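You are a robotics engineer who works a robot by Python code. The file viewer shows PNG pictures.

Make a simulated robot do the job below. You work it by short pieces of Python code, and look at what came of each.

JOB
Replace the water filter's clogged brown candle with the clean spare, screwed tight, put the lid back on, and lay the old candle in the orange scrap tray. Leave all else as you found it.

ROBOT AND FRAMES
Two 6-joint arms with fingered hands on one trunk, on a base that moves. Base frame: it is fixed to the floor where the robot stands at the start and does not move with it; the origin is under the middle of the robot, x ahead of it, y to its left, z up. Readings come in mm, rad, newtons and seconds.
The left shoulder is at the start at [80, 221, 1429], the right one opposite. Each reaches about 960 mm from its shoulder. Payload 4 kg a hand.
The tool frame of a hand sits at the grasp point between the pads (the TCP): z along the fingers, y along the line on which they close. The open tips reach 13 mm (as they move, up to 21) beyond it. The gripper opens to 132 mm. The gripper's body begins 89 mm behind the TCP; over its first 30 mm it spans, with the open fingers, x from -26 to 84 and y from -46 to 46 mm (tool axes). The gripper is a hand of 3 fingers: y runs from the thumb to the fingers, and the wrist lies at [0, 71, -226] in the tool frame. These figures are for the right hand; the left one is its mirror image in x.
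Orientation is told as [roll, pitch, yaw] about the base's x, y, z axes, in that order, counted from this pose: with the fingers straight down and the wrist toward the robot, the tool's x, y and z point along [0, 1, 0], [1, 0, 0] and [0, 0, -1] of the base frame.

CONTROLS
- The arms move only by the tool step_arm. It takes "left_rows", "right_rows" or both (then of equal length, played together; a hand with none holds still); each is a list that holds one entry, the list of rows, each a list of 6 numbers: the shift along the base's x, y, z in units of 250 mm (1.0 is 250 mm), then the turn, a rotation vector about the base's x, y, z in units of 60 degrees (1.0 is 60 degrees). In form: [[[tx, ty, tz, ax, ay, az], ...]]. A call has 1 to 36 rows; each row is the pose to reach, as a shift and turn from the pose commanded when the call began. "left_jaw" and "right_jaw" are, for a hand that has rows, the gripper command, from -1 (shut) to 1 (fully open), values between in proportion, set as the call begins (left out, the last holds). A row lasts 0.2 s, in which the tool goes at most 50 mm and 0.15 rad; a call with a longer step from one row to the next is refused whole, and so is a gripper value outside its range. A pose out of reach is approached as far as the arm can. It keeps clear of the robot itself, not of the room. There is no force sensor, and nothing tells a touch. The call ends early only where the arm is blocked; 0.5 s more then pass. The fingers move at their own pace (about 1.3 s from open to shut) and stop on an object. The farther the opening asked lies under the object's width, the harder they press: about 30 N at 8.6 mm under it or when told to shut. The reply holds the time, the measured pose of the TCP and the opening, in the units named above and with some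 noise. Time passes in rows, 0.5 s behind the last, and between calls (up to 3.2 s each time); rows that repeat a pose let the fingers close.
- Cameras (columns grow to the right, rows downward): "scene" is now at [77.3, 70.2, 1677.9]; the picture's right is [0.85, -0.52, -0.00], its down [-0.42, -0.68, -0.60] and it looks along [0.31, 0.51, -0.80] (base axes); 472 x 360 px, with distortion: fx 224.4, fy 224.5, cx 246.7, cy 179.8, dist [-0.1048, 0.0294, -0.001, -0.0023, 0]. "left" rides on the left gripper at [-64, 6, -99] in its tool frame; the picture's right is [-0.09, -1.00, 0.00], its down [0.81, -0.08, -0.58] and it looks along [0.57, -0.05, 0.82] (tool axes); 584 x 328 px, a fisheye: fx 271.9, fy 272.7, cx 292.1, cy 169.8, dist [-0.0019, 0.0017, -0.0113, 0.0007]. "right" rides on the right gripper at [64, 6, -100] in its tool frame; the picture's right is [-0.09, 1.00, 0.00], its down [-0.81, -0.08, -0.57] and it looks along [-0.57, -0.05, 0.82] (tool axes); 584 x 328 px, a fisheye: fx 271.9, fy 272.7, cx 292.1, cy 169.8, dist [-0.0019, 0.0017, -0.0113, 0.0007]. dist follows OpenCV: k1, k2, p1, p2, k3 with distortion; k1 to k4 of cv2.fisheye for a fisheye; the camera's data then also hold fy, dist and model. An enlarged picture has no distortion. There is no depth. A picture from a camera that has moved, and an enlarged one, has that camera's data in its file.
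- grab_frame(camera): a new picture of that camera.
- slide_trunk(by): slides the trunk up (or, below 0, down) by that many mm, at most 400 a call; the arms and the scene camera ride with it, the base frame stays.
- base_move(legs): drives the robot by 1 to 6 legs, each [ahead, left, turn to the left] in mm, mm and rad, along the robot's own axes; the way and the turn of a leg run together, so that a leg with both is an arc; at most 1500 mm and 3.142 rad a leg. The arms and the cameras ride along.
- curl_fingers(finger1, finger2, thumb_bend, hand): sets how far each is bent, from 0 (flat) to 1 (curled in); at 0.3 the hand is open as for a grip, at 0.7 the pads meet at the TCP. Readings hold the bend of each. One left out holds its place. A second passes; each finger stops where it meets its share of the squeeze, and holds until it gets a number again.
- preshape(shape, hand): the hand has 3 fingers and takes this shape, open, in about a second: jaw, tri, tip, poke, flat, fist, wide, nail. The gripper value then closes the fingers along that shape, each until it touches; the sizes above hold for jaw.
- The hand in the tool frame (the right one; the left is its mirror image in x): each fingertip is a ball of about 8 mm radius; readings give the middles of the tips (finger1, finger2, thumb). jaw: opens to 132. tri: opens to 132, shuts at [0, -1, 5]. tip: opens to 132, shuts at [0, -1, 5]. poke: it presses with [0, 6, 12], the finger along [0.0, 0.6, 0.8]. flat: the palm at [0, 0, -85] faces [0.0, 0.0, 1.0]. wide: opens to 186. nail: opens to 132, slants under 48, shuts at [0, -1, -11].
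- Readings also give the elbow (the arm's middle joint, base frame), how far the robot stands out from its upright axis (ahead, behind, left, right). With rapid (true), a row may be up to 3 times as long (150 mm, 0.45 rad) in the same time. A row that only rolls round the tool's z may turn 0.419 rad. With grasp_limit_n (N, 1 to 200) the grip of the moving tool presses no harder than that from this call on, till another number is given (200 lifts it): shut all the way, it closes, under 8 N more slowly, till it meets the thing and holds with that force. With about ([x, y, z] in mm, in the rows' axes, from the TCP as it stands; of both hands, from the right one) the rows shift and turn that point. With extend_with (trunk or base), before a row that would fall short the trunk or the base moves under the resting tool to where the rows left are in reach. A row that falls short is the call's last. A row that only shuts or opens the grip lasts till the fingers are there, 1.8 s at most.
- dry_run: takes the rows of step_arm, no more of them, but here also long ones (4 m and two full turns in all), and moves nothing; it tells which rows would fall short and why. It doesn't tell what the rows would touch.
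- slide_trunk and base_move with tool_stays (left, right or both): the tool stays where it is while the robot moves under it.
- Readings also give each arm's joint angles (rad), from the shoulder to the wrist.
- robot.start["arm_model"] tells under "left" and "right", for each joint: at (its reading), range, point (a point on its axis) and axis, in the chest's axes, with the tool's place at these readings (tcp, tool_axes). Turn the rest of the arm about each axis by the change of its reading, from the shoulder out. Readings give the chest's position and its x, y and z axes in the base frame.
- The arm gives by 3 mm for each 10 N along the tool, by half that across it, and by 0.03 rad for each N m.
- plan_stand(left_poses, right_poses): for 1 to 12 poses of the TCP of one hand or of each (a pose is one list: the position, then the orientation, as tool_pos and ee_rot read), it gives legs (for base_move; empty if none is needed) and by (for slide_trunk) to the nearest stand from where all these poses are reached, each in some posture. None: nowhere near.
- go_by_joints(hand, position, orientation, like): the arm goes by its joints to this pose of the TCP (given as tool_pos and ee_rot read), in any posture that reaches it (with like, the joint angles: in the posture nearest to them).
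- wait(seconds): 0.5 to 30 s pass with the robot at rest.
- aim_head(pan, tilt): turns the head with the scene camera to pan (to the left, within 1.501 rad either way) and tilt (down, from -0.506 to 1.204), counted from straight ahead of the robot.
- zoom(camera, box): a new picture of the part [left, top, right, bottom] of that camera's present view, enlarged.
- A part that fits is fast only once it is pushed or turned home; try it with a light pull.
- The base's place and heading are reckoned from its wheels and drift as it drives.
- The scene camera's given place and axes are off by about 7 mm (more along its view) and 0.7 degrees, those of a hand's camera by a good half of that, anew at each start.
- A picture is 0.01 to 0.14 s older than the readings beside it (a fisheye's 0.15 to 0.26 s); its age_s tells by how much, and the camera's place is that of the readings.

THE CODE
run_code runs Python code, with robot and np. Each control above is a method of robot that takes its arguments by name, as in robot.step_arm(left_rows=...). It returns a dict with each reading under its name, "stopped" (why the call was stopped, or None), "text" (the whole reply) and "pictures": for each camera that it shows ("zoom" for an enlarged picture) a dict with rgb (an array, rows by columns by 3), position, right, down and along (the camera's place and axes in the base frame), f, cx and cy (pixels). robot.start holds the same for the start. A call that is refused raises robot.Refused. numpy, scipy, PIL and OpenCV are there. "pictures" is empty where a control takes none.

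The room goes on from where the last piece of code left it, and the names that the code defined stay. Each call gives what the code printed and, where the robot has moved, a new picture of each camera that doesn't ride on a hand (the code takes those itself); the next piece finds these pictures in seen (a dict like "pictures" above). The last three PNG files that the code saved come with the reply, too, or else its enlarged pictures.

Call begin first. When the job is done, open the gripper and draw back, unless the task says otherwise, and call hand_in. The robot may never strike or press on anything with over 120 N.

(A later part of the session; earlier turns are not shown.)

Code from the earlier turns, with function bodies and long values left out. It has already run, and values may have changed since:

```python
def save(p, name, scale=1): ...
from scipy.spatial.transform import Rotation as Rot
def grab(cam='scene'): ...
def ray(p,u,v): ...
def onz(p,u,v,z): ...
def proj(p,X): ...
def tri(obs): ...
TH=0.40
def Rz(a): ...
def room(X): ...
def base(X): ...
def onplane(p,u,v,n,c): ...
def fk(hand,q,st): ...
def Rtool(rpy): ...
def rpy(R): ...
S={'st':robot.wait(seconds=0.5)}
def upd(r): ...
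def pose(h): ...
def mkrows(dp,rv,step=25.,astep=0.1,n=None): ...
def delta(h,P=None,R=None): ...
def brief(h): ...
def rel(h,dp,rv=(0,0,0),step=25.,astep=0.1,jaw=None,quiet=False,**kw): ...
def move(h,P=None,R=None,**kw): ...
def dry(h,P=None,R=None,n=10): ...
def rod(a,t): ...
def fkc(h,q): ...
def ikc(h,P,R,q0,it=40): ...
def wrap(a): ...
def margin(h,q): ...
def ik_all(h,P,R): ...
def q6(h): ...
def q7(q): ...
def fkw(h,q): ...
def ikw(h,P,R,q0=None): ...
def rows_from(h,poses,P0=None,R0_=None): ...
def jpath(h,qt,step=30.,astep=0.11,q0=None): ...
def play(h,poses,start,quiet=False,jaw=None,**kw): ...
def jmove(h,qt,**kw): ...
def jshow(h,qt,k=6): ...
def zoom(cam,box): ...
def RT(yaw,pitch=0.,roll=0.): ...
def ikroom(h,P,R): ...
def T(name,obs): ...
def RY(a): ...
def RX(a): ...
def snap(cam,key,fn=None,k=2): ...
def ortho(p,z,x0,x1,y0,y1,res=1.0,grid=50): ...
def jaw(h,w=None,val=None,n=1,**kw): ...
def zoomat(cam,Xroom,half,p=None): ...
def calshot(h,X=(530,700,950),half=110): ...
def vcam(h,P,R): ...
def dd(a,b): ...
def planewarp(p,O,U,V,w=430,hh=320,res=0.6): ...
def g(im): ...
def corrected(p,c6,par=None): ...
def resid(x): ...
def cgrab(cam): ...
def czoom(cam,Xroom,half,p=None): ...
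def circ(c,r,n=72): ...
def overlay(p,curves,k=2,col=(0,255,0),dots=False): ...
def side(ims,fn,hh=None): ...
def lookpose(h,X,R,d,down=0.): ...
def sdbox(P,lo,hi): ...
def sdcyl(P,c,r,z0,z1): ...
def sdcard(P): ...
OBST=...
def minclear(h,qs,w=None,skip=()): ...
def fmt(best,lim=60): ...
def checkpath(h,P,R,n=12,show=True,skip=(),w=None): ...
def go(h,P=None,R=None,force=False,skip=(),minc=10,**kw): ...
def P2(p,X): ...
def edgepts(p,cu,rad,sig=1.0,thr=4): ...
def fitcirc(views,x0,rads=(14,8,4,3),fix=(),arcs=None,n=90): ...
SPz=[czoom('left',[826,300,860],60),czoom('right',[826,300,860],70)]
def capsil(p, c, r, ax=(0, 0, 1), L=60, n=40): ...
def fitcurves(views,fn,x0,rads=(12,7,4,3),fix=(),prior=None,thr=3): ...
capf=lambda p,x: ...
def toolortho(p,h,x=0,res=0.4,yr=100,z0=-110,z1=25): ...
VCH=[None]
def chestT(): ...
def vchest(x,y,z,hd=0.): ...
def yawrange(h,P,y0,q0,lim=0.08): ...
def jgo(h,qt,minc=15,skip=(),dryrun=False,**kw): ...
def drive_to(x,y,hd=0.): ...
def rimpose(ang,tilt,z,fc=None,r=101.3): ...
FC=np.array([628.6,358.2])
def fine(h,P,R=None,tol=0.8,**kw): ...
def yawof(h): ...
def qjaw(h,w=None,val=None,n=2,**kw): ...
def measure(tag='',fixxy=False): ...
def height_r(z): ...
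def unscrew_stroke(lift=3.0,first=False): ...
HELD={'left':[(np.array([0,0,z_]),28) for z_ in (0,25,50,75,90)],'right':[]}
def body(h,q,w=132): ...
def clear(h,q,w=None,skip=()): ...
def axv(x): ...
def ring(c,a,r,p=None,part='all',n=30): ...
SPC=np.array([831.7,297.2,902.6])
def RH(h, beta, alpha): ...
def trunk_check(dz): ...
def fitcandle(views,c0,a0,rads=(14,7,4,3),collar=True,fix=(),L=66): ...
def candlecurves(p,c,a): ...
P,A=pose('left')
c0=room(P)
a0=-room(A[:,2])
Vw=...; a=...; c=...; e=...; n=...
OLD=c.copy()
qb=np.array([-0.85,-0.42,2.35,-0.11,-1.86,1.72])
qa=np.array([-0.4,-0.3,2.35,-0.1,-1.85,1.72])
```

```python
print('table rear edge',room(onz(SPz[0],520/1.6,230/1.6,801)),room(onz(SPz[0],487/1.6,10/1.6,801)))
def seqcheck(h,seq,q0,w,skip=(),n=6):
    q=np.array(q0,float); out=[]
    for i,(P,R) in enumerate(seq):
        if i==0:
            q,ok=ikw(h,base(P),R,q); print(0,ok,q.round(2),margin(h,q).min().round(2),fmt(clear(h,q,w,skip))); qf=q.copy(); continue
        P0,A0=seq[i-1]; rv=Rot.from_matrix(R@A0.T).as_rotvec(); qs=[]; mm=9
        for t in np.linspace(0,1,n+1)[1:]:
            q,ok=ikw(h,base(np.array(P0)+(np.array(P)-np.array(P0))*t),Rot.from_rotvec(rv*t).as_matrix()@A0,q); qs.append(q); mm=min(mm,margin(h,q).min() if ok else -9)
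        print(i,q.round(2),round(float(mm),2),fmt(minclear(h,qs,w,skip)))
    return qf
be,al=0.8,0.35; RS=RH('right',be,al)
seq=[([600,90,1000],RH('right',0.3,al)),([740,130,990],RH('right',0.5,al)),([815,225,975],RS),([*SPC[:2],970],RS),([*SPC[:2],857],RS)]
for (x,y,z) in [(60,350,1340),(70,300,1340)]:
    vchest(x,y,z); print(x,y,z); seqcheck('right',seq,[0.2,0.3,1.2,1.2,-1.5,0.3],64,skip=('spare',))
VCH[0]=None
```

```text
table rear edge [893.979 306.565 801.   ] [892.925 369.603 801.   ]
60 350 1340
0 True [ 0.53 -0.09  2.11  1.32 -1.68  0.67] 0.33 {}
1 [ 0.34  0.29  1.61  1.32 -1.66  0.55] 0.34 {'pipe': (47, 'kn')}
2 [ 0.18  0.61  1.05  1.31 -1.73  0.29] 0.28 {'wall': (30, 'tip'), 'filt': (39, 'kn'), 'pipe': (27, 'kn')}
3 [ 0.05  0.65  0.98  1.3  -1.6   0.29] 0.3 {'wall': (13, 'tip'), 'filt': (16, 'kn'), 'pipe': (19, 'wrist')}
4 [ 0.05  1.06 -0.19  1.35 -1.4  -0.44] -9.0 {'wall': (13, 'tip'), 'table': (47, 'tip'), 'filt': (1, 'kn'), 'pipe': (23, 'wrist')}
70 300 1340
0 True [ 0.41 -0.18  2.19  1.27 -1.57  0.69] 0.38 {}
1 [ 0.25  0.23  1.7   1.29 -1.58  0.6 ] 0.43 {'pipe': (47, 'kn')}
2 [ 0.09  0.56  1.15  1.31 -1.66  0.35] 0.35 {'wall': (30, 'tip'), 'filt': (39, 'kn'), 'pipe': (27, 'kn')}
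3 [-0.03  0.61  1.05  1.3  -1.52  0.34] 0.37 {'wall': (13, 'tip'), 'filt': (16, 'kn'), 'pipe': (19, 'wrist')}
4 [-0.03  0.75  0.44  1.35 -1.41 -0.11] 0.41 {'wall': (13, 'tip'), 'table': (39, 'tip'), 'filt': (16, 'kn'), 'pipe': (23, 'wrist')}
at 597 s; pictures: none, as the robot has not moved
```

```python
OBST['wall']=lambda P:895-P[:,0]; OBST['pipe']=lambda P:sdcyl(P,[868,-15],45,0,1200)
jaw('right',66)
jgo('left',[-0.1,-0.1,2.35,-0.2,-1.8,-2.5])
drive_to(0,300)
jgo('right',[0.5,-0.25,2.25,1.27,-1.57,0.69])
trunk_check(-155)
```

```text
right w 65.0 bend [0.5, 0.5, 0.51] tips [[12.1, 42.0, 5.8], [-11.9, 41.1, 4.7], [-0.1, -40.9, 3.6]] None
  jgo clear {} margin 0.21
left room [ 408.2  611.  1050.8] rpy(room) [ 0.145 -0.238 -2.592] w 75.3 q [-0.091, -0.093, 0.0, 2.349, -0.19, -1.808, -2.51] elb [  86.  661. 1099.] stop None
stopped None base [  1. 301.   0.] -0.009 chest [   3.  297. 1474.]
  jgo clear {} margin 0.32
right room [ 509.    52.9 1128. ] rpy(room) [ 1.208  0.008 -1.377] w 65.9 q [0.494, -0.253, 0.0, 2.248, 1.269, -1.56, 0.688] elb [  28.  102. 1104.] stop None
[({}, {}), ({'table': (77, 'tip'), 'card': (55, 'kn'), 'old': (20, 'tip')}, {})]
at 607 s; pictures: scene
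```

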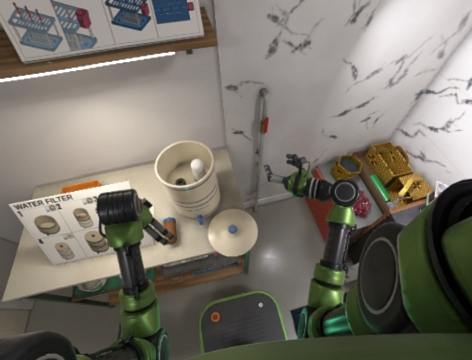

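```python
vchest(70,300,1318)
s_=ikroom('left',[520,520,1190],RY(-0.8)@RT(3.6)); print(s_); ql=[q for q,m in s_ if q[4]<0][0]
print(fmt(clear('left',ql),90)); VCH[0]=None
jgo('left',ql); trunk_check(-155)
upd(robot.slide_trunk(by=-155)); drive_to(68,300); brief('left'); brief('right')
robot.aim_head(pan=-0.1,tilt=0.7)
```

```text
[(array([-0.175,  0.221,  2.877, -0.464, -1.656, -2.796]), -0.31), (array([-0.175,  0.22 ,  2.878,  2.678,  1.656,  0.346]), -0.31)]
{}
  jgo clear {} margin -0.31
left room [ 462.7  482.2 1169.6] rpy(room) [ 0.244  0.156 -2.648] w 75.3 q [-0.122, 0.042, 0.0, 2.56, -0.302, -1.747, -2.628] elb [ 136.  506. 1103.] stop None
[({}, {}), ({'card': (74, 'kn'), 'filt': (79, 'tip')}, {})]
stopped None base [ 62. 298.   0.] -0.009 chest [  67.  296. 1320.]
left room [ 526.4  482.1 1014.7] rpy(room) [ 0.246  0.155 -2.648] w 75.3 q [-0.122, 0.04, 0.0, 2.559, -0.3, -1.744, -2.628] elb [200. 508. 949.] stop None
right room [575.3  53.7 972.7] rpy(room) [ 1.211  0.006 -1.375] w 65.9 q [0.496, -0.253, 0.0, 2.244, 1.271, -1.56, 0.682] elb [ 93. 104. 946.] stop None
at 614 s; pictures: scene
```

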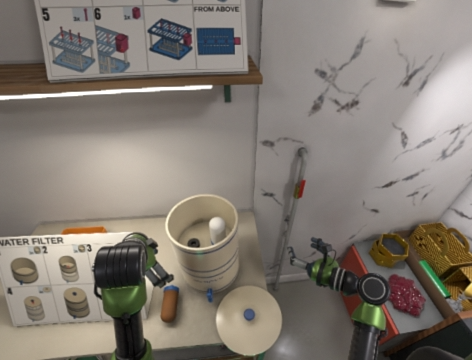

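```python
print(fmt(clear('left',q6('left')),90))
_jgo=jgo
def jgo(h,qt,**kw):
    if margin(h,np.array(qt,float)).min()<0.02: raise Exception('joint limit')
    return _jgo(h,qt,**kw)
ql=q6('left').copy(); ql[1]=-0.15; ql[2]=2.5; ql[4]=-1.85; ql[0]=-0.15
jshow('left',ql,2); jgo('left',ql,minc=0)
go('right',[740,130,990],RH('right',0.5,al)); upd(robot.wait(seconds=0.7))
zr=czoom('right',SPC-[0,0,30],110); zs=czoom('scene',[600,420,950],75)
side([overlay(zr,candlecurves(zr,SPC,np.array([0,0,1.])),k=1.5),overlay(zs,[circ([*FC,1081],105),circ([*FC,801],100),[603,566,1070]]+capsil(zs,OLD,24,[-1,0,-0.023]),k=2)],'a.png',800)
```

```text
{'card': (33, 'kn'), 'filt': (43, 'tip')}
tcp [ 522.  481. 1017.] wrist [ 404.  479. 1221.] elbow [198. 508. 948.]
tcp [434. 481. 925.] wrist [ 393.  474. 1158.] elbow [127. 518. 944.]
  jgo clear {'card': (33, 'kn'), 'filt': (44, 'tip'), 'old': (53, 'tip')} margin 0.07
left room [437.  484.1 919.4] rpy(room) [ 0.055 -0.138 -2.651] w 75.3 q [-0.147, -0.162, 0.0, 2.498, -0.302, -1.833, -2.625] elb [128. 518. 946.] stop None
  path margin 0.36 q [ 0.22  0.25  1.72  1.28 -1.58  0.65] clear {}
right room [738.6 131.8 989.7] rpy(room) [ 1.219  0.003 -1.071] w 65.9 q [0.225, 0.239, 0.0, 1.749, 1.286, -1.583, 0.66] elb [266.  48. 964.] stop None
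at 619 s; pictures: scene, a.png
```

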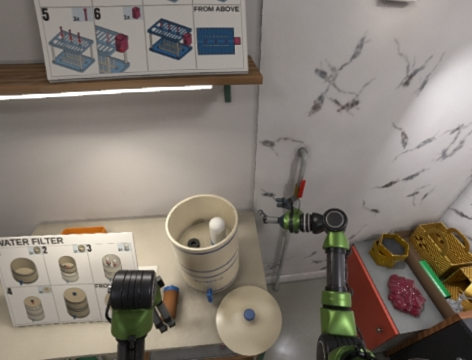

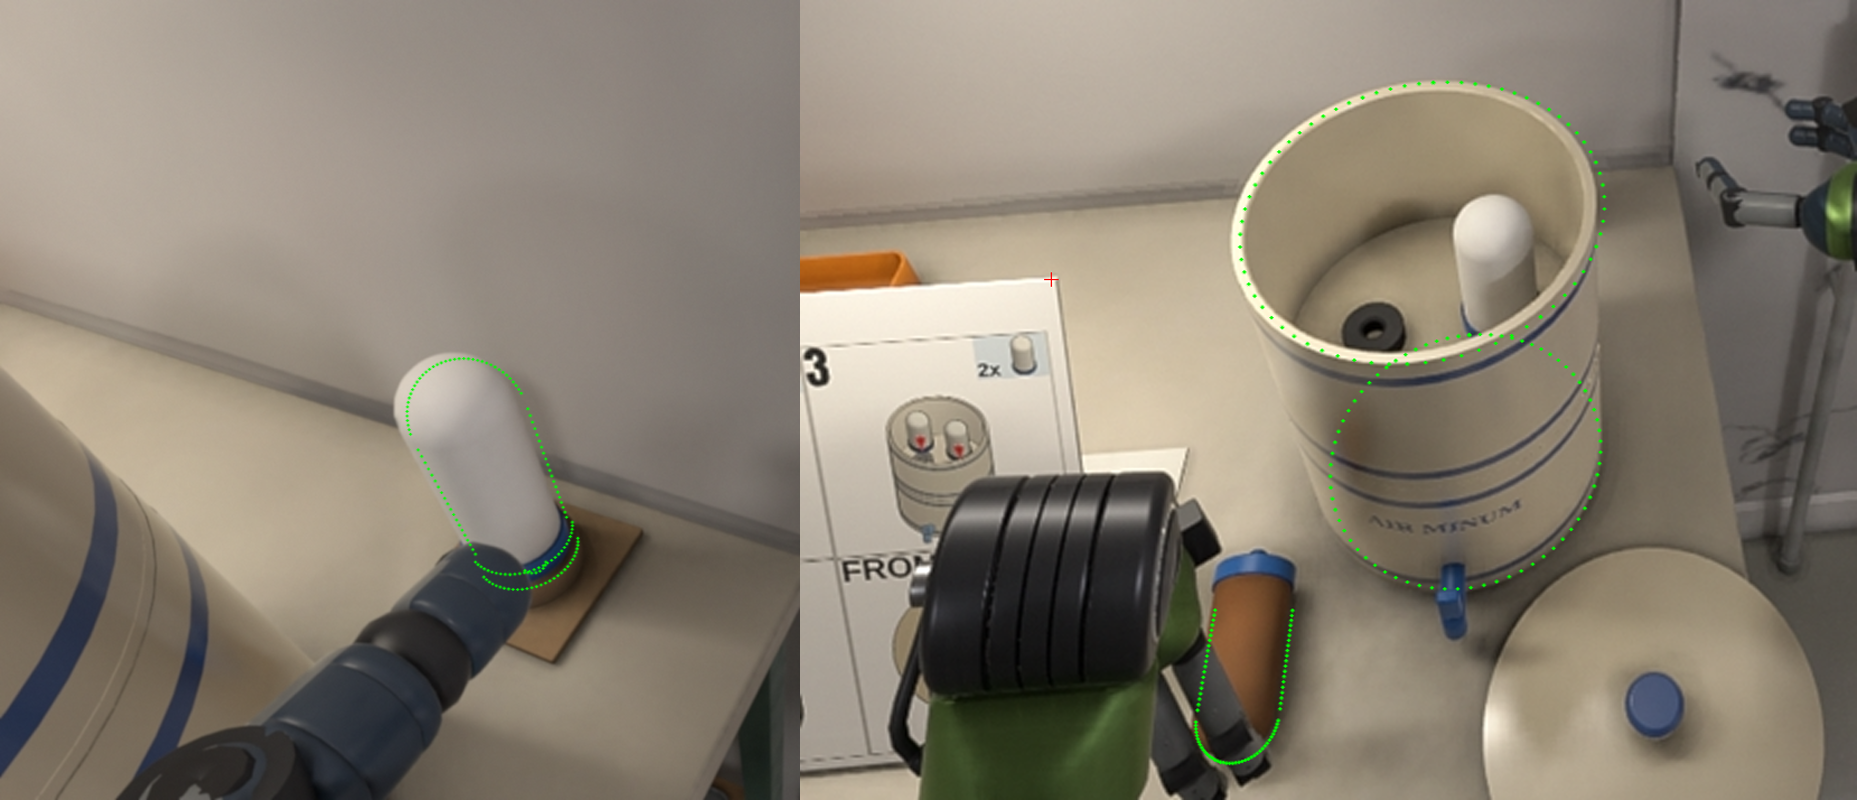

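```python
Vs=[zr]
go('right',[815,225,975],RS,step=15); upd(robot.wait(seconds=0.7)); Vs.append(czoom('right',SPC-[0,0,30],130))
go('right',[828,292,972],RS,step=12); upd(robot.wait(seconds=0.7)); Vs.append(czoom('right',SPC-[0,0,20],150))
f=fitcurves(Vs,lambda p,x:capsil(p,x[:3],23.85,L=60),SPC+[-2,4,0],rads=(16,9,5,3)); print(f)
side([overlay(z,candlecurves(z,f[0],np.array([0,0,1.])),k=1.2) for z in Vs],'a.png')
```

```text
path margin 0.35 q [ 0.07  0.57  1.18  1.31 -1.66  0.4 ] clear {'wall': (36, 'tip'), 'filt': (39, 'kn'), 'spare': (49, 'tip'), 'pipe': (49, 'wrist')}
right room [814.6 223.3 975.6] rpy(room) [ 1.223  0.    -0.769] w 65.9 q [0.08, 0.56, 0.0, 1.216, 1.319, -1.672, 0.415] elb [ 372.   53. 1022.] stop None
  path margin 0.35 q [-0.04  0.61  1.12  1.3  -1.54  0.4 ] clear {'wall': (23, 'tip'), 'filt': (14, 'kn'), 'spare': (27, 'tip'), 'pipe': (50, 'wrist')}
right room [830.3 292.7 973. ] rpy(room) [ 1.221  0.    -0.771] w 65.9 q [-0.04, 0.597, 0.0, 1.147, 1.297, -1.548, 0.412] elb [ 386.   82. 1030.] stop None
(array([831.347, 301.96 , 905.232]), 0.35, [80, 69, 79])
at 624 s; pictures: scene, a.png
```

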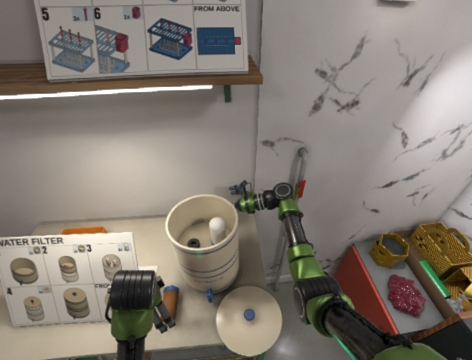

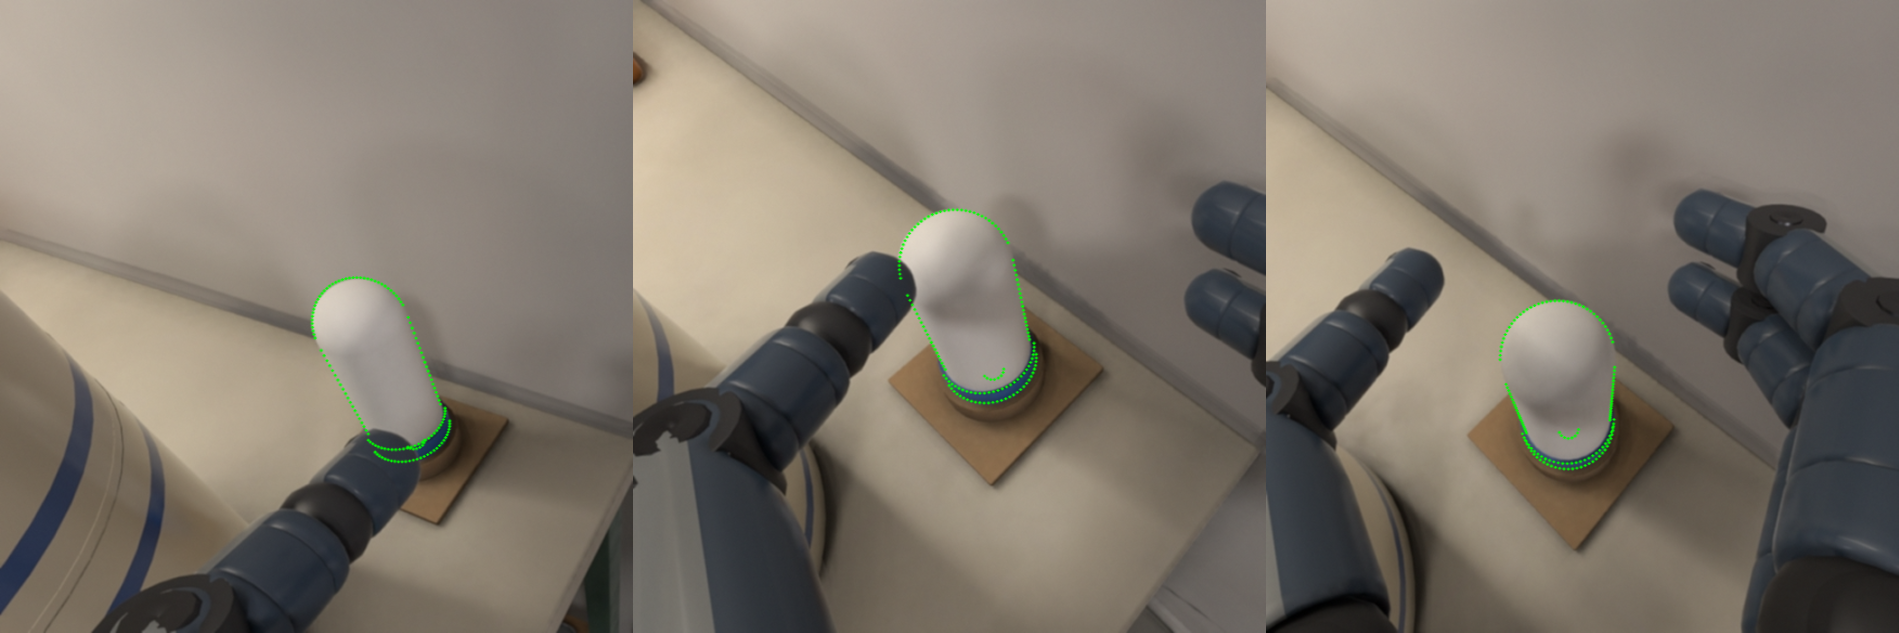

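```python
SPC=f[0].copy(); FCn=FC+[0,4]; OBST['filt']=lambda P:sdcyl(P,FCn,105,797,1083)
zdir=room(RS[:,2]); G=np.array([SPC[0],SPC[1],860])-4.0*zdir
fine('right',[G[0],G[1],955],RS,skip=('spare',),minc=8)
fine('right',G,RS,skip=('spare',),step=10,minc=8)
z=czoom('right',SPC-[0,0,35],160); side([overlay(z,candlecurves(z,SPC,np.array([0,0,1.])),k=1.3),overlay(z['full'],[])],'a.png',660)
```

```text
right room [827.  300.3 955.2] rpy(room) [ 1.221  0.    -0.771] w 65.9 q [-0.052, 0.592, 0.0, 1.101, 1.297, -1.522, 0.368] elb [ 387.   80. 1026.] stop None
right room [827.1 300.1 861.5] rpy(room) [ 1.221  0.    -0.771] w 65.9 q [-0.054, 0.648, 0.0, 0.731, 1.325, -1.438, 0.063] elb [ 402.   84. 1044.] stop None
at 632 s; pictures: scene, a.png
```

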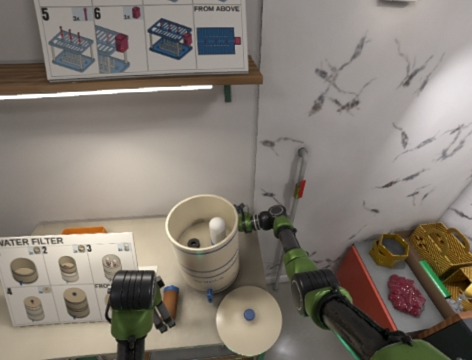

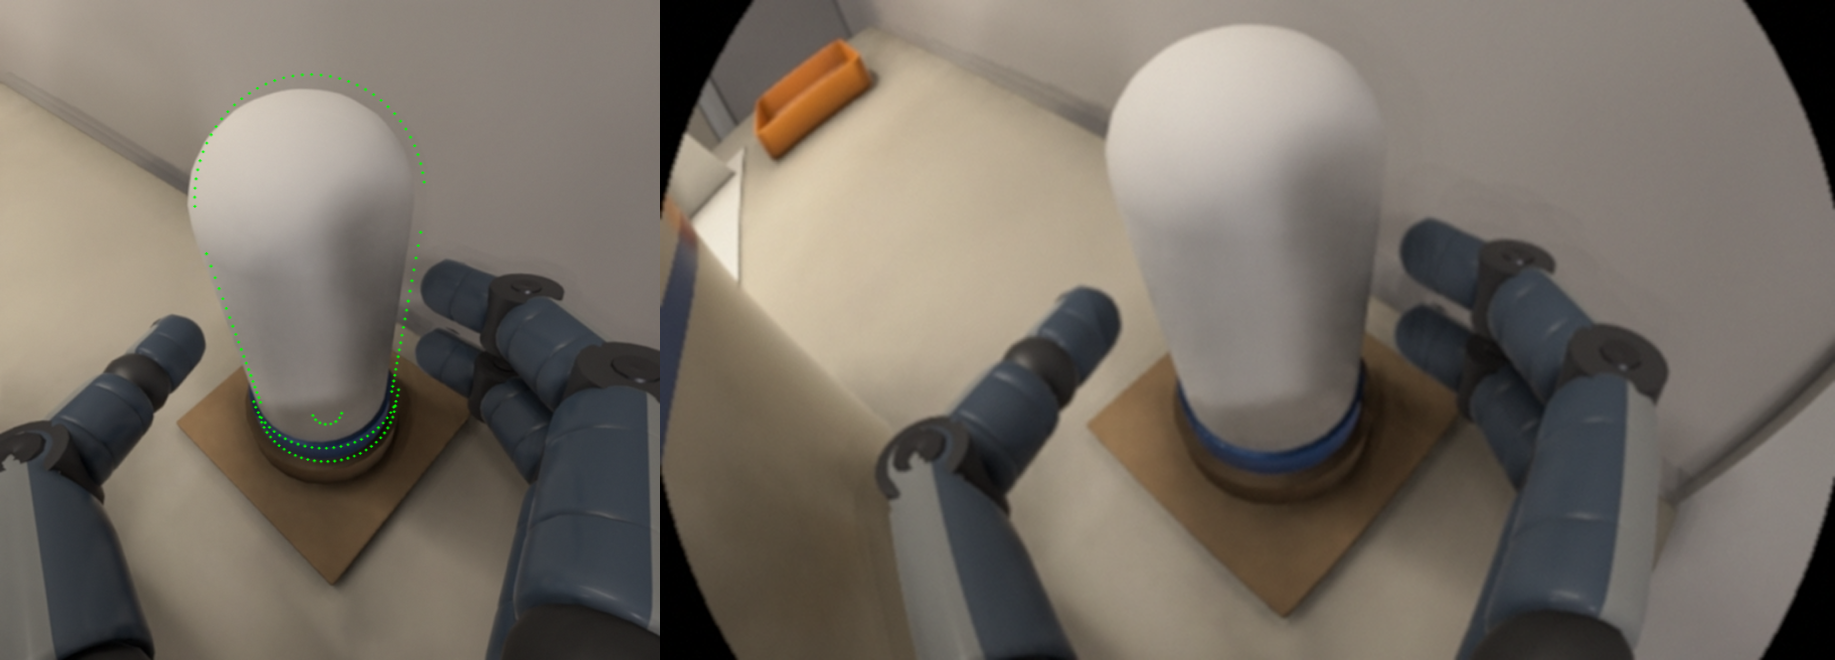

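```python
f=fitcurves([z],lambda p,x:capsil(p,x[:3],23.85,L=65),SPC,rads=(18,10,5,3)); print(f)
f2=fitcurves([z]+Vs,lambda p,x:capsil(p,x[:3],23.85,L=65),f[0],rads=(10,5,3)); print(f2)
SPC=(f[0]+f2[0])/2; G=np.array([SPC[0],SPC[1],859])-4.0*zdir
fine('right',G,RS,skip=('spare',),step=10,minc=8,tol=0.7)
jaw('right',val=-1,n=3,grasp_limit_n=8); jaw('right',val=-1,n=3,grasp_limit_n=200); brief('right')
z1=czoom('right',SPC-[0,0,35],160)
rel('right',[0,0,35],step=4); print(S['st']['right_fingertips'],S['st']['right_width'])
z2=czoom('right',SPC-[0,0,0],160)
side([z1['rgb'],z2['rgb']],'a.png',660)
```

```text
(array([831.104, 304.256, 902.774]), 0.29, [77])
(array([832.723, 305.085, 902.198]), 1.0, [66, 80, 70, 76])
right room [829.7 303.9 860.4] rpy(room) [ 1.222  0.    -0.773] w 65.9 q [-0.059, 0.658, 0.0, 0.71, 1.326, -1.433, 0.054] elb [ 402.   84. 1048.] stop None
right w 43.2 bend [0.57, 0.56, 0.58] tips [[11.8, 29.9, 4.9], [-12.7, 31.9, 5.3], [0.0, -27.9, 4.3]] None
right w 42.6 bend [0.57, 0.56, 0.58] tips [[11.8, 29.9, 4.9], [-12.3, 30.9, 5.0], [0.5, -26.3, 2.8]] None
right room [829.3 303.3 861.1] rpy(room) [ 1.22   0.    -0.773] w 42.6 q [-0.059, 0.656, 0.0, 0.71, 1.326, -1.431, 0.054] elb [ 402.   84. 1048.] stop None
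right room [829.3 305.  895.1] rpy(room) [ 1.22   0.    -0.773] w 42.6 q [-0.061, 0.614, 0.0, 0.888, 1.311, -1.463, 0.187] elb [ 391.   85. 1036.] stop None
[[11.8, 29.9, 4.9], [-12.3, 30.9, 5.0], [0.5, -26.3, 2.8]] 42.6
at 640 s; pictures: scene, a.png
```

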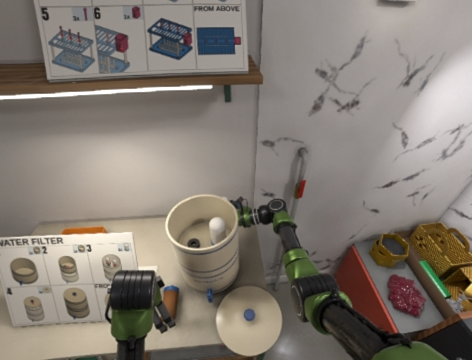

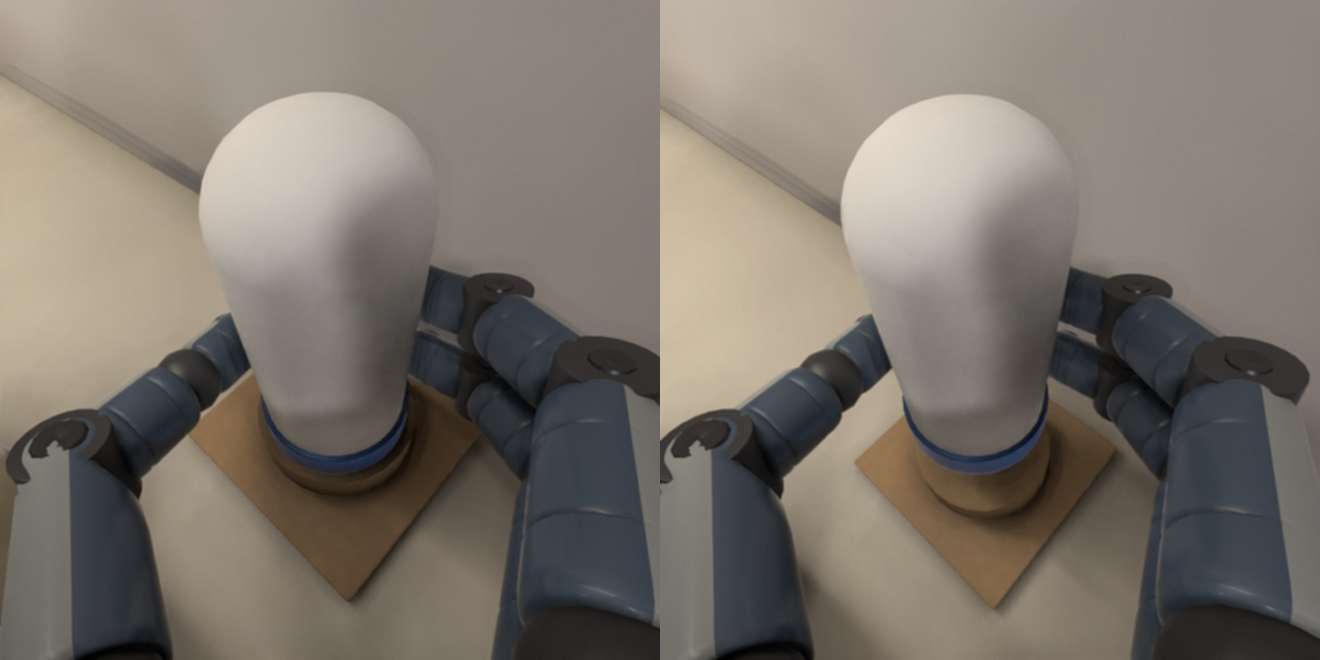

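```python
P,A=pose('right'); cS=base([SPC[0],SPC[1]+1,902.5+35]); 
CT=A.T@(cS-P); AT=A.T@np.array([0,0,1.]); print(CT,AT)
HELD['right']=[(CT-AT*d,26) for d in (0,25,50,70)]+[(CT-AT*90,7)]
OBST['spare']=lambda P:sdcyl(P,SPC,32,797,822)
go('right',[829,300,950],RS,step=12,minc=5)
go('right',[815,225,960],RS,step=15,minc=5)
go('right',[740,130,980],RH('right',0.55,al),step=20)
go('right',[580,90,990],RH('right',0.4,al),step=20)
upd(robot.slide_trunk(by=230)); drive_to(0,300); drive_to(0,440); brief('left'); brief('right')
def armarm(ql,qr,wl,wr):
    hl,hr=HELD['left'],HELD['right']; HELD['left']=[];HELD['right']=[]
    a,ra,na=body('left',ql,wl); b,rb,nb=body('right',qr,wr); HELD['left'],HELD['right']=hl,hr
    D=np.linalg.norm(a[:,None]-b[None],axis=2)-ra[:,None]-rb[None]
    for i,n in enumerate(na):
        for j,m in enumerate(nb):
            if n=='tip' and m=='tip': D[i,j]=99
    i,j=np.unravel_index(np.argmin(D),D.shape); return int(D[i,j]),na[i]+'/'+nb[j]
for pos in ([430,380,1060],[430,330,1060]):
  for be in (0.8,1.0,1.2):
    for yaw in (2.7,3.0,3.3):
        R=RH('right',be,al); Pr_=np.array(pos)-room(R@CT)
        qr,okr=ikw('right',base(Pr_),R,[0.1,-0.3,2,1.2,-1.5,0.7]); ql,okl=ikw('left',base(pos),RT(yaw),[-0.7,0,2,-0.4,-1.4,-2.5])
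        print(pos,be,yaw,margin('right',qr).min().round(2),margin('left',ql).min().round(2),armarm(ql,qr,64,48))
```

```text
[ 40.595   1.38  -12.446] [ 0.939 -0.    -0.344]
  path margin 0.5 q [-0.06  0.61  1.05  1.3  -1.51  0.34] clear {'wall': (26, 'kn'), 'table': (48, 'held'), 'filt': (15, 'kn'), 'spare': (23, 'held')}
right room [828.4 300.3 952.5] rpy(room) [ 1.225  0.007 -0.763] w 42.6 q [-0.051, 0.599, 0.0, 1.077, 1.306, -1.527, 0.351] elb [ 388.   83. 1035.] stop None
  path margin 0.36 q [ 0.07  0.57  1.15  1.31 -1.65  0.37] clear {'wall': (28, 'kn'), 'filt': (16, 'kn'), 'pipe': (49, 'wrist')}
right room [815.2 222.4 957.2] rpy(room) [ 1.22   0.001 -0.771] w 42.2 q [0.079, 0.553, 0.0, 1.175, 1.314, -1.658, 0.372] elb [ 371.   53. 1021.] stop None
  path margin 0.36 q [ 0.23  0.27  1.68  1.3  -1.62  0.61] clear {'wall': (48, 'kn'), 'filt': (47, 'kn'), 'pipe': (57, 'wrist')}
right room [739.7 131.7 982.3] rpy(room) [ 1.215 -0.004 -1.024] w 42.2 q [0.234, 0.26, 0.0, 1.7, 1.3, -1.628, 0.618] elb [272.  46. 970.] stop None
  path margin 0.31 q [ 0.43 -0.16  2.21  1.33 -1.7   0.7 ] clear {}
right room [580.3  88.8 989. ] rpy(room) [ 1.224 -0.004 -1.166] w 42.5 q [0.45, -0.161, 0.0, 2.204, 1.342, -1.71, 0.679] elb [126.  84. 943.] stop None
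stopped None base [  3. 297.   0.] -0.006 chest [  10.  297. 1549.]
stopped None base [  3. 439.   0.] -0.012 chest [   5.  440. 1549.]
left room [ 374.   627.1 1149. ] rpy(room) [ 0.056 -0.14  -2.65 ] w 75.3 q [-0.148, -0.161, 0.0, 2.499, -0.304, -1.838, -2.625] elb [  63.  661. 1174.] stop None
right room [ 517.7  234.7 1218.6] rpy(room) [ 1.221 -0.005 -1.163] w 42.2 q [0.452, -0.161, 0.0, 2.206, 1.344, -1.714, 0.681] elb [  62.  225. 1174.] stop None
[430, 380, 1060] 0.8 2.7 0.37 0.12 (21, 'tip/kn')
[430, 380, 1060] 0.8 3.0 0.37 0.43 (22, 'kn/cam')
[430, 380, 1060] 0.8 3.3 0.37 0.46 (4, 'kn/cam')
[430, 380, 1060] 1.0 2.7 0.14 0.12 (21, 'tip/kn')
[430, 380, 1060] 1.0 3.0 0.14 0.43 (22, 'tip/kn')
[430, 380, 1060] 1.0 3.3 0.14 0.46 (17, 'kn/cam')
[430, 380, 1060] 1.2 2.7 -0.04 0.12 (19, 'tip/kn')
[430, 380, 1060] 1.2 3.0 -0.04 0.43 (20, 'tip/kn')
[430, 380, 1060] 1.2 3.3 -0.04 0.46 (23, 'tip/kn')
[430, 330, 1060] 0.8 2.7 0.19 0.21 (21, 'tip/kn')
[430, 330, 1060] 0.8 3.0 0.19 0.51 (22, 'kn/cam')
[430, 330, 1060] 0.8 3.3 0.19 0.44 (4, 'kn/cam')
[430, 330, 1060] 1.0 2.7 -0.01 0.21 (21, 'tip/kn')
[430, 330, 1060] 1.0 3.0 -0.01 0.51 (22, 'tip/kn')
[430, 330, 1060] 1.0 3.3 -0.01 0.44 (17, 'kn/cam')
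[430, 330, 1060] 1.2 2.7 -0.17 0.21 (19, 'tip/kn')
[430, 330, 1060] 1.2 3.0 -0.17 0.51 (20, 'tip/kn')
[430, 330, 1060] 1.2 3.3 -0.17 0.44 (23, 'tip/kn')
at 655 s; pictures: scene
```

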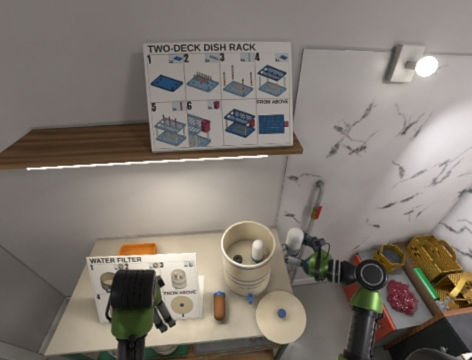

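```python
HP=np.array([415,385,1050.]); RHO=RH('right',0.9,al); YH=2.9
go('right',[410,260,1060],RH('right',0.7,al),step=20)
go('right',HP-room(RHO@CT),RHO,step=15)
jaw('left',70)
go('left',[400,520,1150],RT(YH),step=20); upd(robot.wait(seconds=0.7))
V1=[czoom('left',HP-[0,0,30],110),czoom('scene',HP-[0,0,30],25)]
go('left',[HP[0],HP[1],1112],RT(YH),step=15,minc=5); upd(robot.wait(seconds=0.7))
V2=[czoom('left',HP-[0,0,20],130),czoom('right',HP-[0,0,30],160)]
c,a,e,n=fitcandle(V1+V2,HP,[0,0,1],rads=(16,9,5,3)); print(c,a,e,n)
side([overlay(z,candlecurves(z,c,a),k=1.2) for z in V1+V2],'a.png')
```

```text
path margin 0.0 q [ 0.59 -0.32  1.87  1.27 -2.01  0.08] clear {}
Traceback (most recent call last):
  File "code79", line 3, in <module>
    go('right',[410,260,1060],RH('right',0.7,al),step=20)
    ~~^^^^^^^^^^^^^^^^^^^^^^^^^^^^^^^^^^^^^^^^^^^^^^^^^^^
  File "code29", line 44, in go
    if (m<0.01 or c<minc) and not force: raise Exception('path not ok: margin %f clear %s'%(m,fmt(b)))
                                         ^^^^^^^^^^^^^^^^^^^^^^^^^^^^^^^^^^^^^^^^^^^^^^^^^^^^^^^^^^^^^
Exception: path not ok: margin 0.000014 clear {}
at 655 s; pictures: none, as the robot has not moved
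```

```python
go('right',[425,270,1060],RH('right',0.45,al),step=20)
go('right',HP-room(RHO@CT),RHO,step=15)
jaw('left',70)
go('left',[400,520,1150],RT(YH),step=20); upd(robot.wait(seconds=0.7))
V1=[czoom('left',HP-[0,0,30],110),czoom('scene',HP-[0,0,30],25)]
go('left',[HP[0],HP[1],1112],RT(YH),step=15,minc=5); upd(robot.wait(seconds=0.7))
V2=[czoom('left',HP-[0,0,20],130),czoom('right',HP-[0,0,30],160)]
c,a,e,n=fitcandle(V1+V2,HP,[0,0,1],rads=(16,9,5,3)); print(c,a,e,n)
side([overlay(z,candlecurves(z,c,a),k=1.2) for z in V1+V2],'a.png')
```

```text
path margin 0.31 q [ 0.49 -0.44  1.96  1.3  -1.66  0.15] clear {}
right room [ 425.6  265.7 1060.5] rpy(room) [ 1.222  0.004 -1.12 ] w 42.2 q [0.508, -0.443, 0.0, 1.962, 1.3, -1.677, 0.148] elb [ -29.  282. 1194.] stop None
  path margin 0.28 q [ 0.14 -0.29  1.69  1.27 -1.73  0.01] clear {}
right room [ 410.9  385.  1009.9] rpy(room) [ 1.222  0.004 -0.671] w 42.2 q [0.15, -0.298, 0.0, 1.707, 1.272, -1.735, 0.012] elb [   9.  228. 1180.] stop None
left w 60.1 bend [0.51, 0.51, 0.52] tips [[-12.4, 38.8, 5.1], [11.9, 39.4, 4.7], [-0.2, -38.0, 4.1]] None
  path margin 0.01 q [-0.43 -0.11  2.42 -0.13 -1.62 -2.99] clear {}
Traceback (most recent call last):
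  File "code80", line 5, in <module>
    go('left',[400,520,1150],RT(YH),step=20); upd(robot.wait(seconds=0.7))
    ~~^^^^^^^^^^^^^^^^^^^^^^^^^^^^^^^^^^^^^^
  File "code29", line 44, in go
    if (m<0.01 or c<minc) and not force: raise Exception('path not ok: margin %f clear %s'%(m,fmt(b)))
                                         ^^^^^^^^^^^^^^^^^^^^^^^^^^^^^^^^^^^^^^^^^^^^^^^^^^^^^^^^^^^^^
Exception: path not ok: margin 0.008773 clear {}
at 660 s; pictures: scene
```

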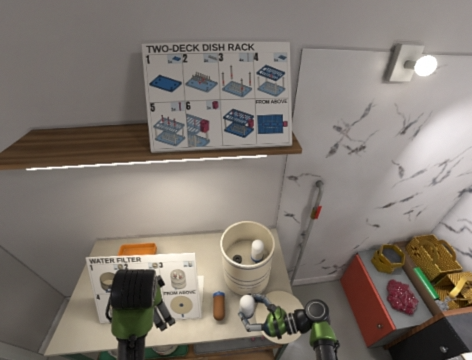

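```python
go('left',[410,510,1140],RT(3.25),step=20); upd(robot.wait(seconds=0.7)); print(S['st']['left_width'])
V1=[czoom('left',HP-[0,0,30],110),czoom('scene',HP-[0,0,30],25)]
go('left',[HP[0],HP[1],1112],RT(YH),step=15,minc=5); upd(robot.wait(seconds=0.7))
V2=[czoom('left',HP-[0,0,20],130),czoom('right',HP-[0,0,30],160)]
c,a,e,n=fitcandle(V1+V2,HP,[0,0,1],rads=(16,9,5,3)); print(c,a,e,n)
side([overlay(z,candlecurves(z,c,a),k=1.2) for z in V1+V2],'a.png')
```

```text
path margin 0.09 q [-0.52 -0.07  2.34 -0.39 -1.67 -2.66] clear {}
left room [ 413.4  510.2 1140.6] rpy(room) [ 0.004 -0.001 -3.029] w 68.9 q [-0.534, -0.065, 0.0, 2.347, -0.405, -1.682, -2.655] elb [  96.  652. 1172.] stop None
68.9
  path margin 0.25 q [-0.75  0.06  2.1  -0.32 -1.53 -2.71] clear {'arm': (32, 'tip/held')}
left room [ 412.6  383.4 1112.1] rpy(room) [-0.003  0.001  2.899] w 68.9 q [-0.773, 0.058, 0.0, 2.112, -0.34, -1.545, -2.705] elb [ 127.  617. 1178.] stop None
[ 411.888  382.711 1053.751] [-0.005 -0.013  1.   ] 0.75 [80, 80, 80, 75]
at 667 s; pictures: scene, a.png
```

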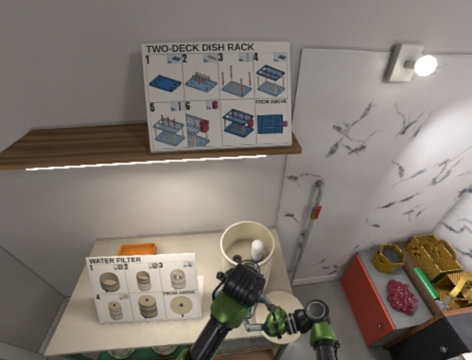

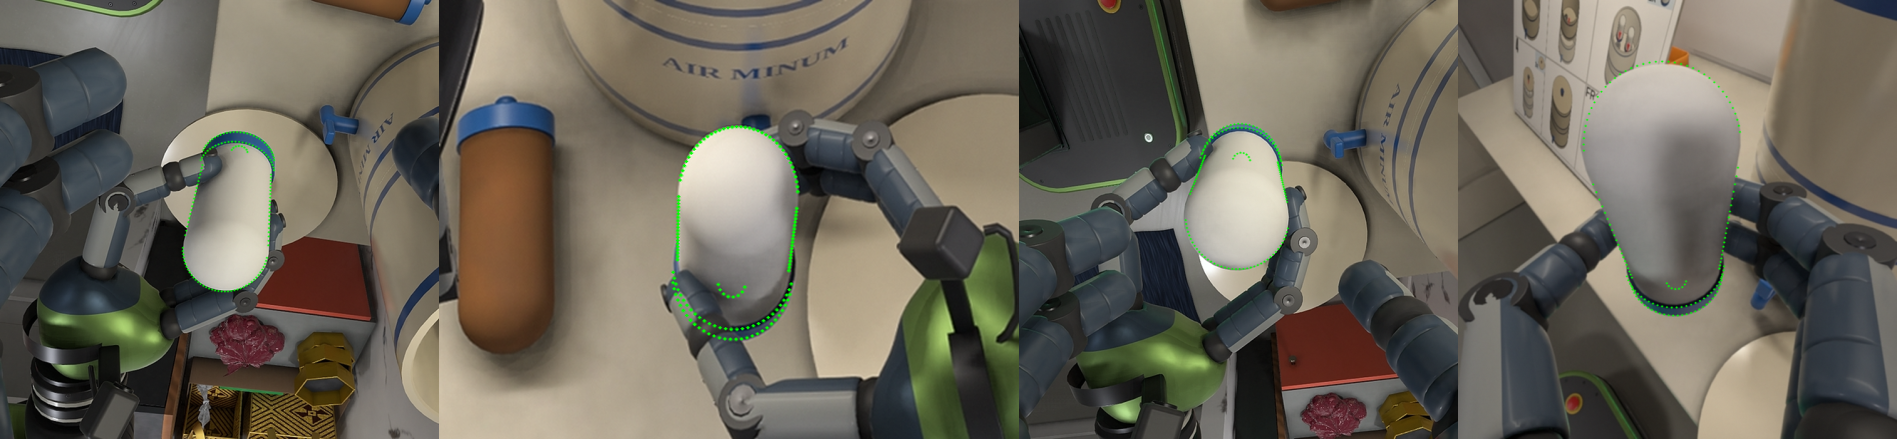

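```python
HELD['right']=[]
fine('left',[c[0],c[1],1051],RT(YH),step=8,minc=3)
z=czoom('left',c-[0,0,20],150); zr=czoom('right',c-[0,0,30],160)
c2,a2,e,n=fitcandle([z,zr],c,a); print(c2,a2,e)
f=fitcurves([z],lambda p,x:capsil(p,x[:3],23.85,a2,L=60),c2,rads=(8,5,3),fix=(2,)); print(f)
fine('left',[f[0][0],f[0][1],f[0][2]-3],RT(YH),step=8,minc=3,tol=0.7)
jaw('left',val=-1,n=3,grasp_limit_n=8); jaw('left',val=-1,n=3,grasp_limit_n=200)
z=czoom('left',c-[0,0,20],150); zr=czoom('right',c-[0,0,30],160)
side([z['rgb'],zr['rgb']],'a.png')
```

```text
left room [ 411.4  382.6 1050.8] rpy(room) [-0.002  0.001  2.897] w 68.9 q [-0.777, -0.01, 0.0, 1.995, -0.349, -1.37, -2.639] elb [ 109.  636. 1173.] stop None
[ 411.108  383.453 1053.254] [-0.009  0.018  1.   ] 0.73
(array([ 410.967,  383.646, 1053.254]), 0.43, [80])
left room [ 411.8  383.5 1049.4] rpy(room) [-0.006  0.     2.898] w 68.9 q [-0.777, -0.007, 0.0, 1.99, -0.347, -1.372, -2.641] elb [ 110.  634. 1175.] stop None
left w 42.3 bend [0.58, 0.57, 0.57] tips [[-12.1, 28.2, 5.0], [11.3, 28.9, 5.3], [0.9, -29.6, 3.9]] None
left w 40.8 bend [0.58, 0.58, 0.57] tips [[-11.7, 27.7, 5.5], [12.7, 27.6, 5.1], [-0.2, -28.1, 3.7]] None
at 676 s; pictures: scene, a.png
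```

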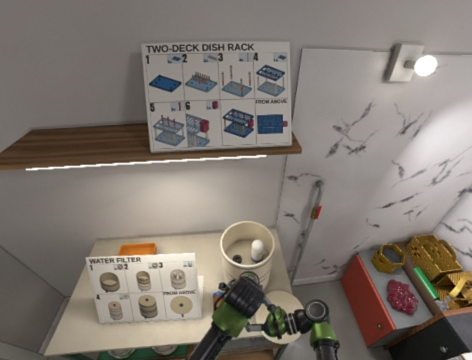

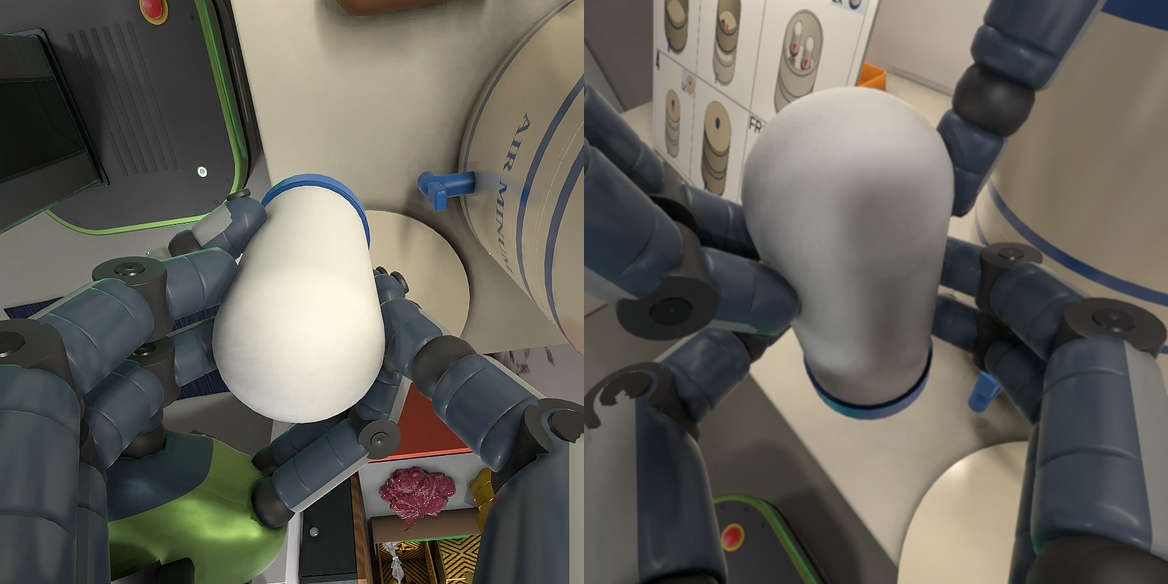

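```python
jaw('right',56,n=3); jaw('right',80,n=3); print(S['st']['left_fingertips'])
rel('right',base([-np.cos(0.9)*10,-np.sin(0.9)*10,-8]),step=8,quiet=True)
rel('right',base([-15,-110,-15]),[0,0,-0.3],step=12)
HELD['left']=[(np.array([0,0,z_]),26) for z_ in (0,25,50,70)]+[(np.array([0,0,88.]),7)]
jaw('right',132); upd(robot.wait(seconds=0.5))
c0=room(pose('left')[0])
Va=[czoom('left',c0-[0,0,20],150),czoom('right',c0-[0,0,40],130)]
side([z['rgb'] for z in Va],'a.png')
```

```text
right w 56.0 bend [0.53, 0.53, 0.53] tips [[11.7, 35.8, 4.6], [-11.5, 36.9, 5.4], [0.5, -37.2, 4.5]] None
right w 78.9 bend [0.46, 0.46, 0.47] tips [[11.3, 47.2, 4.5], [-11.7, 47.5, 4.6], [-0.2, -49.2, 4.3]] None
[[-11.7, 27.7, 5.5], [12.7, 27.6, 5.1], [-0.2, -28.1, 3.7]]
right room [390.9 265.6 984.4] rpy(room) [ 1.219  0.    -0.97 ] w 78.9 q [0.618, -0.384, 0.0, 1.696, 1.201, -1.859, -0.134] elb [  -7.  277. 1187.] stop None
right w 131.6 bend [0.3, 0.3, 0.27] tips [[11.8, 73.7, 5.2], [-12.3, 73.8, 3.7], [-0.1, -75.0, 4.0]] None
at 684 s; pictures: scene, a.png
```

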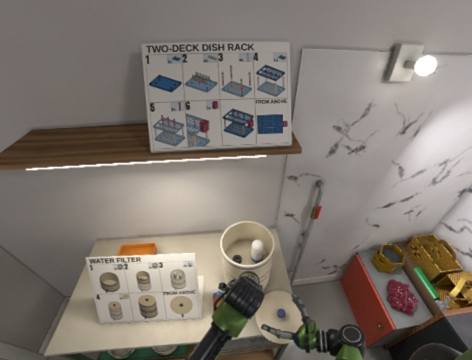

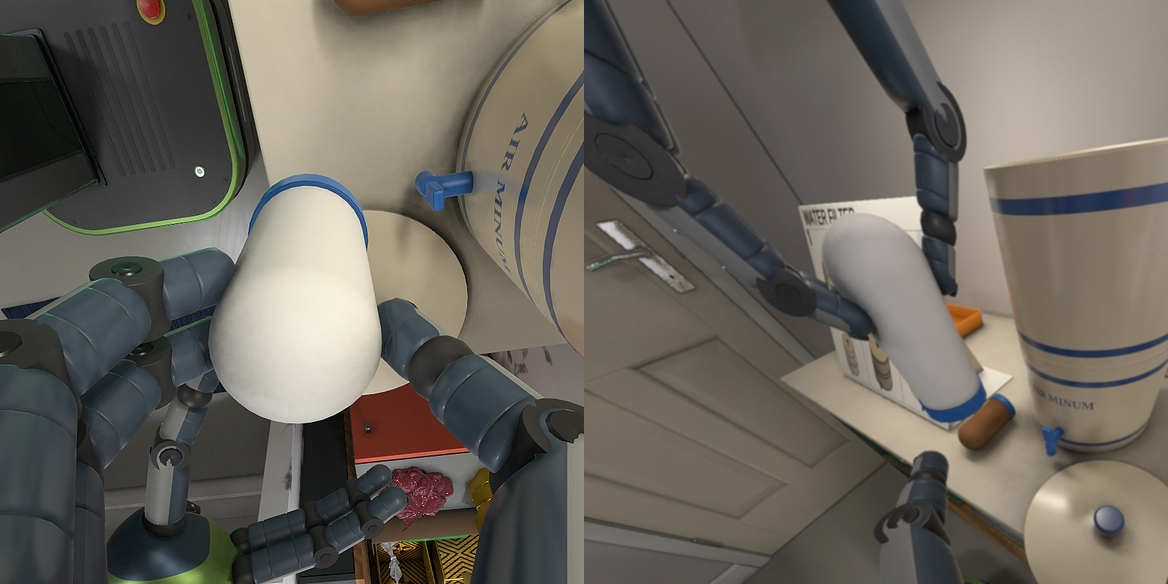

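```python
go('right',[400,150,1000],RH('right',0.2,0.5),step=20)
s_=ikroom('right',[400,215,1000],RX(0.9)@RT(-2.7)); print(s_); jgo('right',[q for q,m in s_ if q[4]<0][0])
def totool(p,h='left'):
    P,A=pose(h); F=A@np.diag([1,-1,-1.]); M=Rz(TH)@F.T; q=dict(p)
    q['position']=M@(np.array(p['position'])-P)
    for k in('right','down','along'): q[k]=M@np.array(p[k])
    return q
VT=[]
for yaw in (2.85,3.6,4.35):
    go('left',[420,400,1040],RT(yaw),step=15); upd(robot.wait(seconds=0.7)); c0=room(pose('left')[0])
    VT.append(totool(czoom('right',c0-[0,0,40],80)))
VT.append(totool(czoom('left',c0-[0,0,20],150)))
c,a,e,n=fitcandle(VT,[0,0,4],[0,0,1],rads=(18,9,5,3)); print(c,a,e,n,'stem tip',c-a*95)
side([overlay(z,candlecurves(z,c,a),k=1.2) for z in VT],'a.png')
```

```text
path margin 0.16 q [ 0.87 -0.4   1.85  1.15 -1.78  0.12] clear {'arm': (48, 'tip/held')}
right room [ 398.4  152.6 1002.1] rpy(room) [ 1.074  0.    -1.368] w 131.6 q [0.887, -0.41, 0.0, 1.855, 1.155, -1.791, 0.106] elb [   7.  305. 1192.] stop None
[(array([ 0.637, -0.145,  1.664,  1.304, -1.558,  2.346]), 0.45), (array([ 0.637, -0.144,  1.664, -1.838,  1.557, -0.796]), 0.45)]
  jgo clear {} margin 0.45
right room [404.6 213.1 999.3] rpy(room) [-0.85   0.341 -2.852] w 131.6 q [0.639, -0.138, 0.0, 1.656, 1.307, -1.564, 2.342] elb [  70.  224. 1172.] stop None
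  path margin 0.27 q [-0.71 -0.03  1.98 -0.27 -1.31 -2.73] clear {'filt': (28, 'kn')}
left room [ 419.7  401.5 1041.8] rpy(room) [ 0.006 -0.004  2.849] w 40.6 q [-0.71, -0.038, 0.0, 2.0, -0.274, -1.321, -2.731] elb [ 102.  640. 1174.] stop None
  path margin 0.33 q [-0.8   0.07  1.87 -0.66 -1.67 -2.04] clear {'filt': (29, 'kn')}
left room [ 421.5  398.8 1039.5] rpy(room) [ 0.002 -0.001 -2.686] w 40.6 q [-0.806, 0.07, 0.0, 1.871, -0.663, -1.669, -2.032] elb [ 129.  611. 1177.] stop None
  path margin -0.1 q [-0.79  0.2   1.7  -0.74 -2.1  -1.46] clear {'filt': (46, 'kn')}
Traceback (most recent call last):
  File "code84", line 11, in <module>
    go('left',[420,400,1040],RT(yaw),step=15); upd(robot.wait(seconds=0.7)); c0=room(pose('left')[0])
    ~~^^^^^^^^^^^^^^^^^^^^^^^^^^^^^^^^^^^^^^^
  File "code29", line 44, in go
    if (m<0.01 or c<minc) and not force: raise Exception('path not ok: margin %f clear %s'%(m,fmt(b)))
                                         ^^^^^^^^^^^^^^^^^^^^^^^^^^^^^^^^^^^^^^^^^^^^^^^^^^^^^^^^^^^^^
Exception: path not ok: margin -0.096696 clear {'filt': (46, 'kn')}
at 694 s; pictures: scene, 822_zoom.png, 826_zoom.png
```

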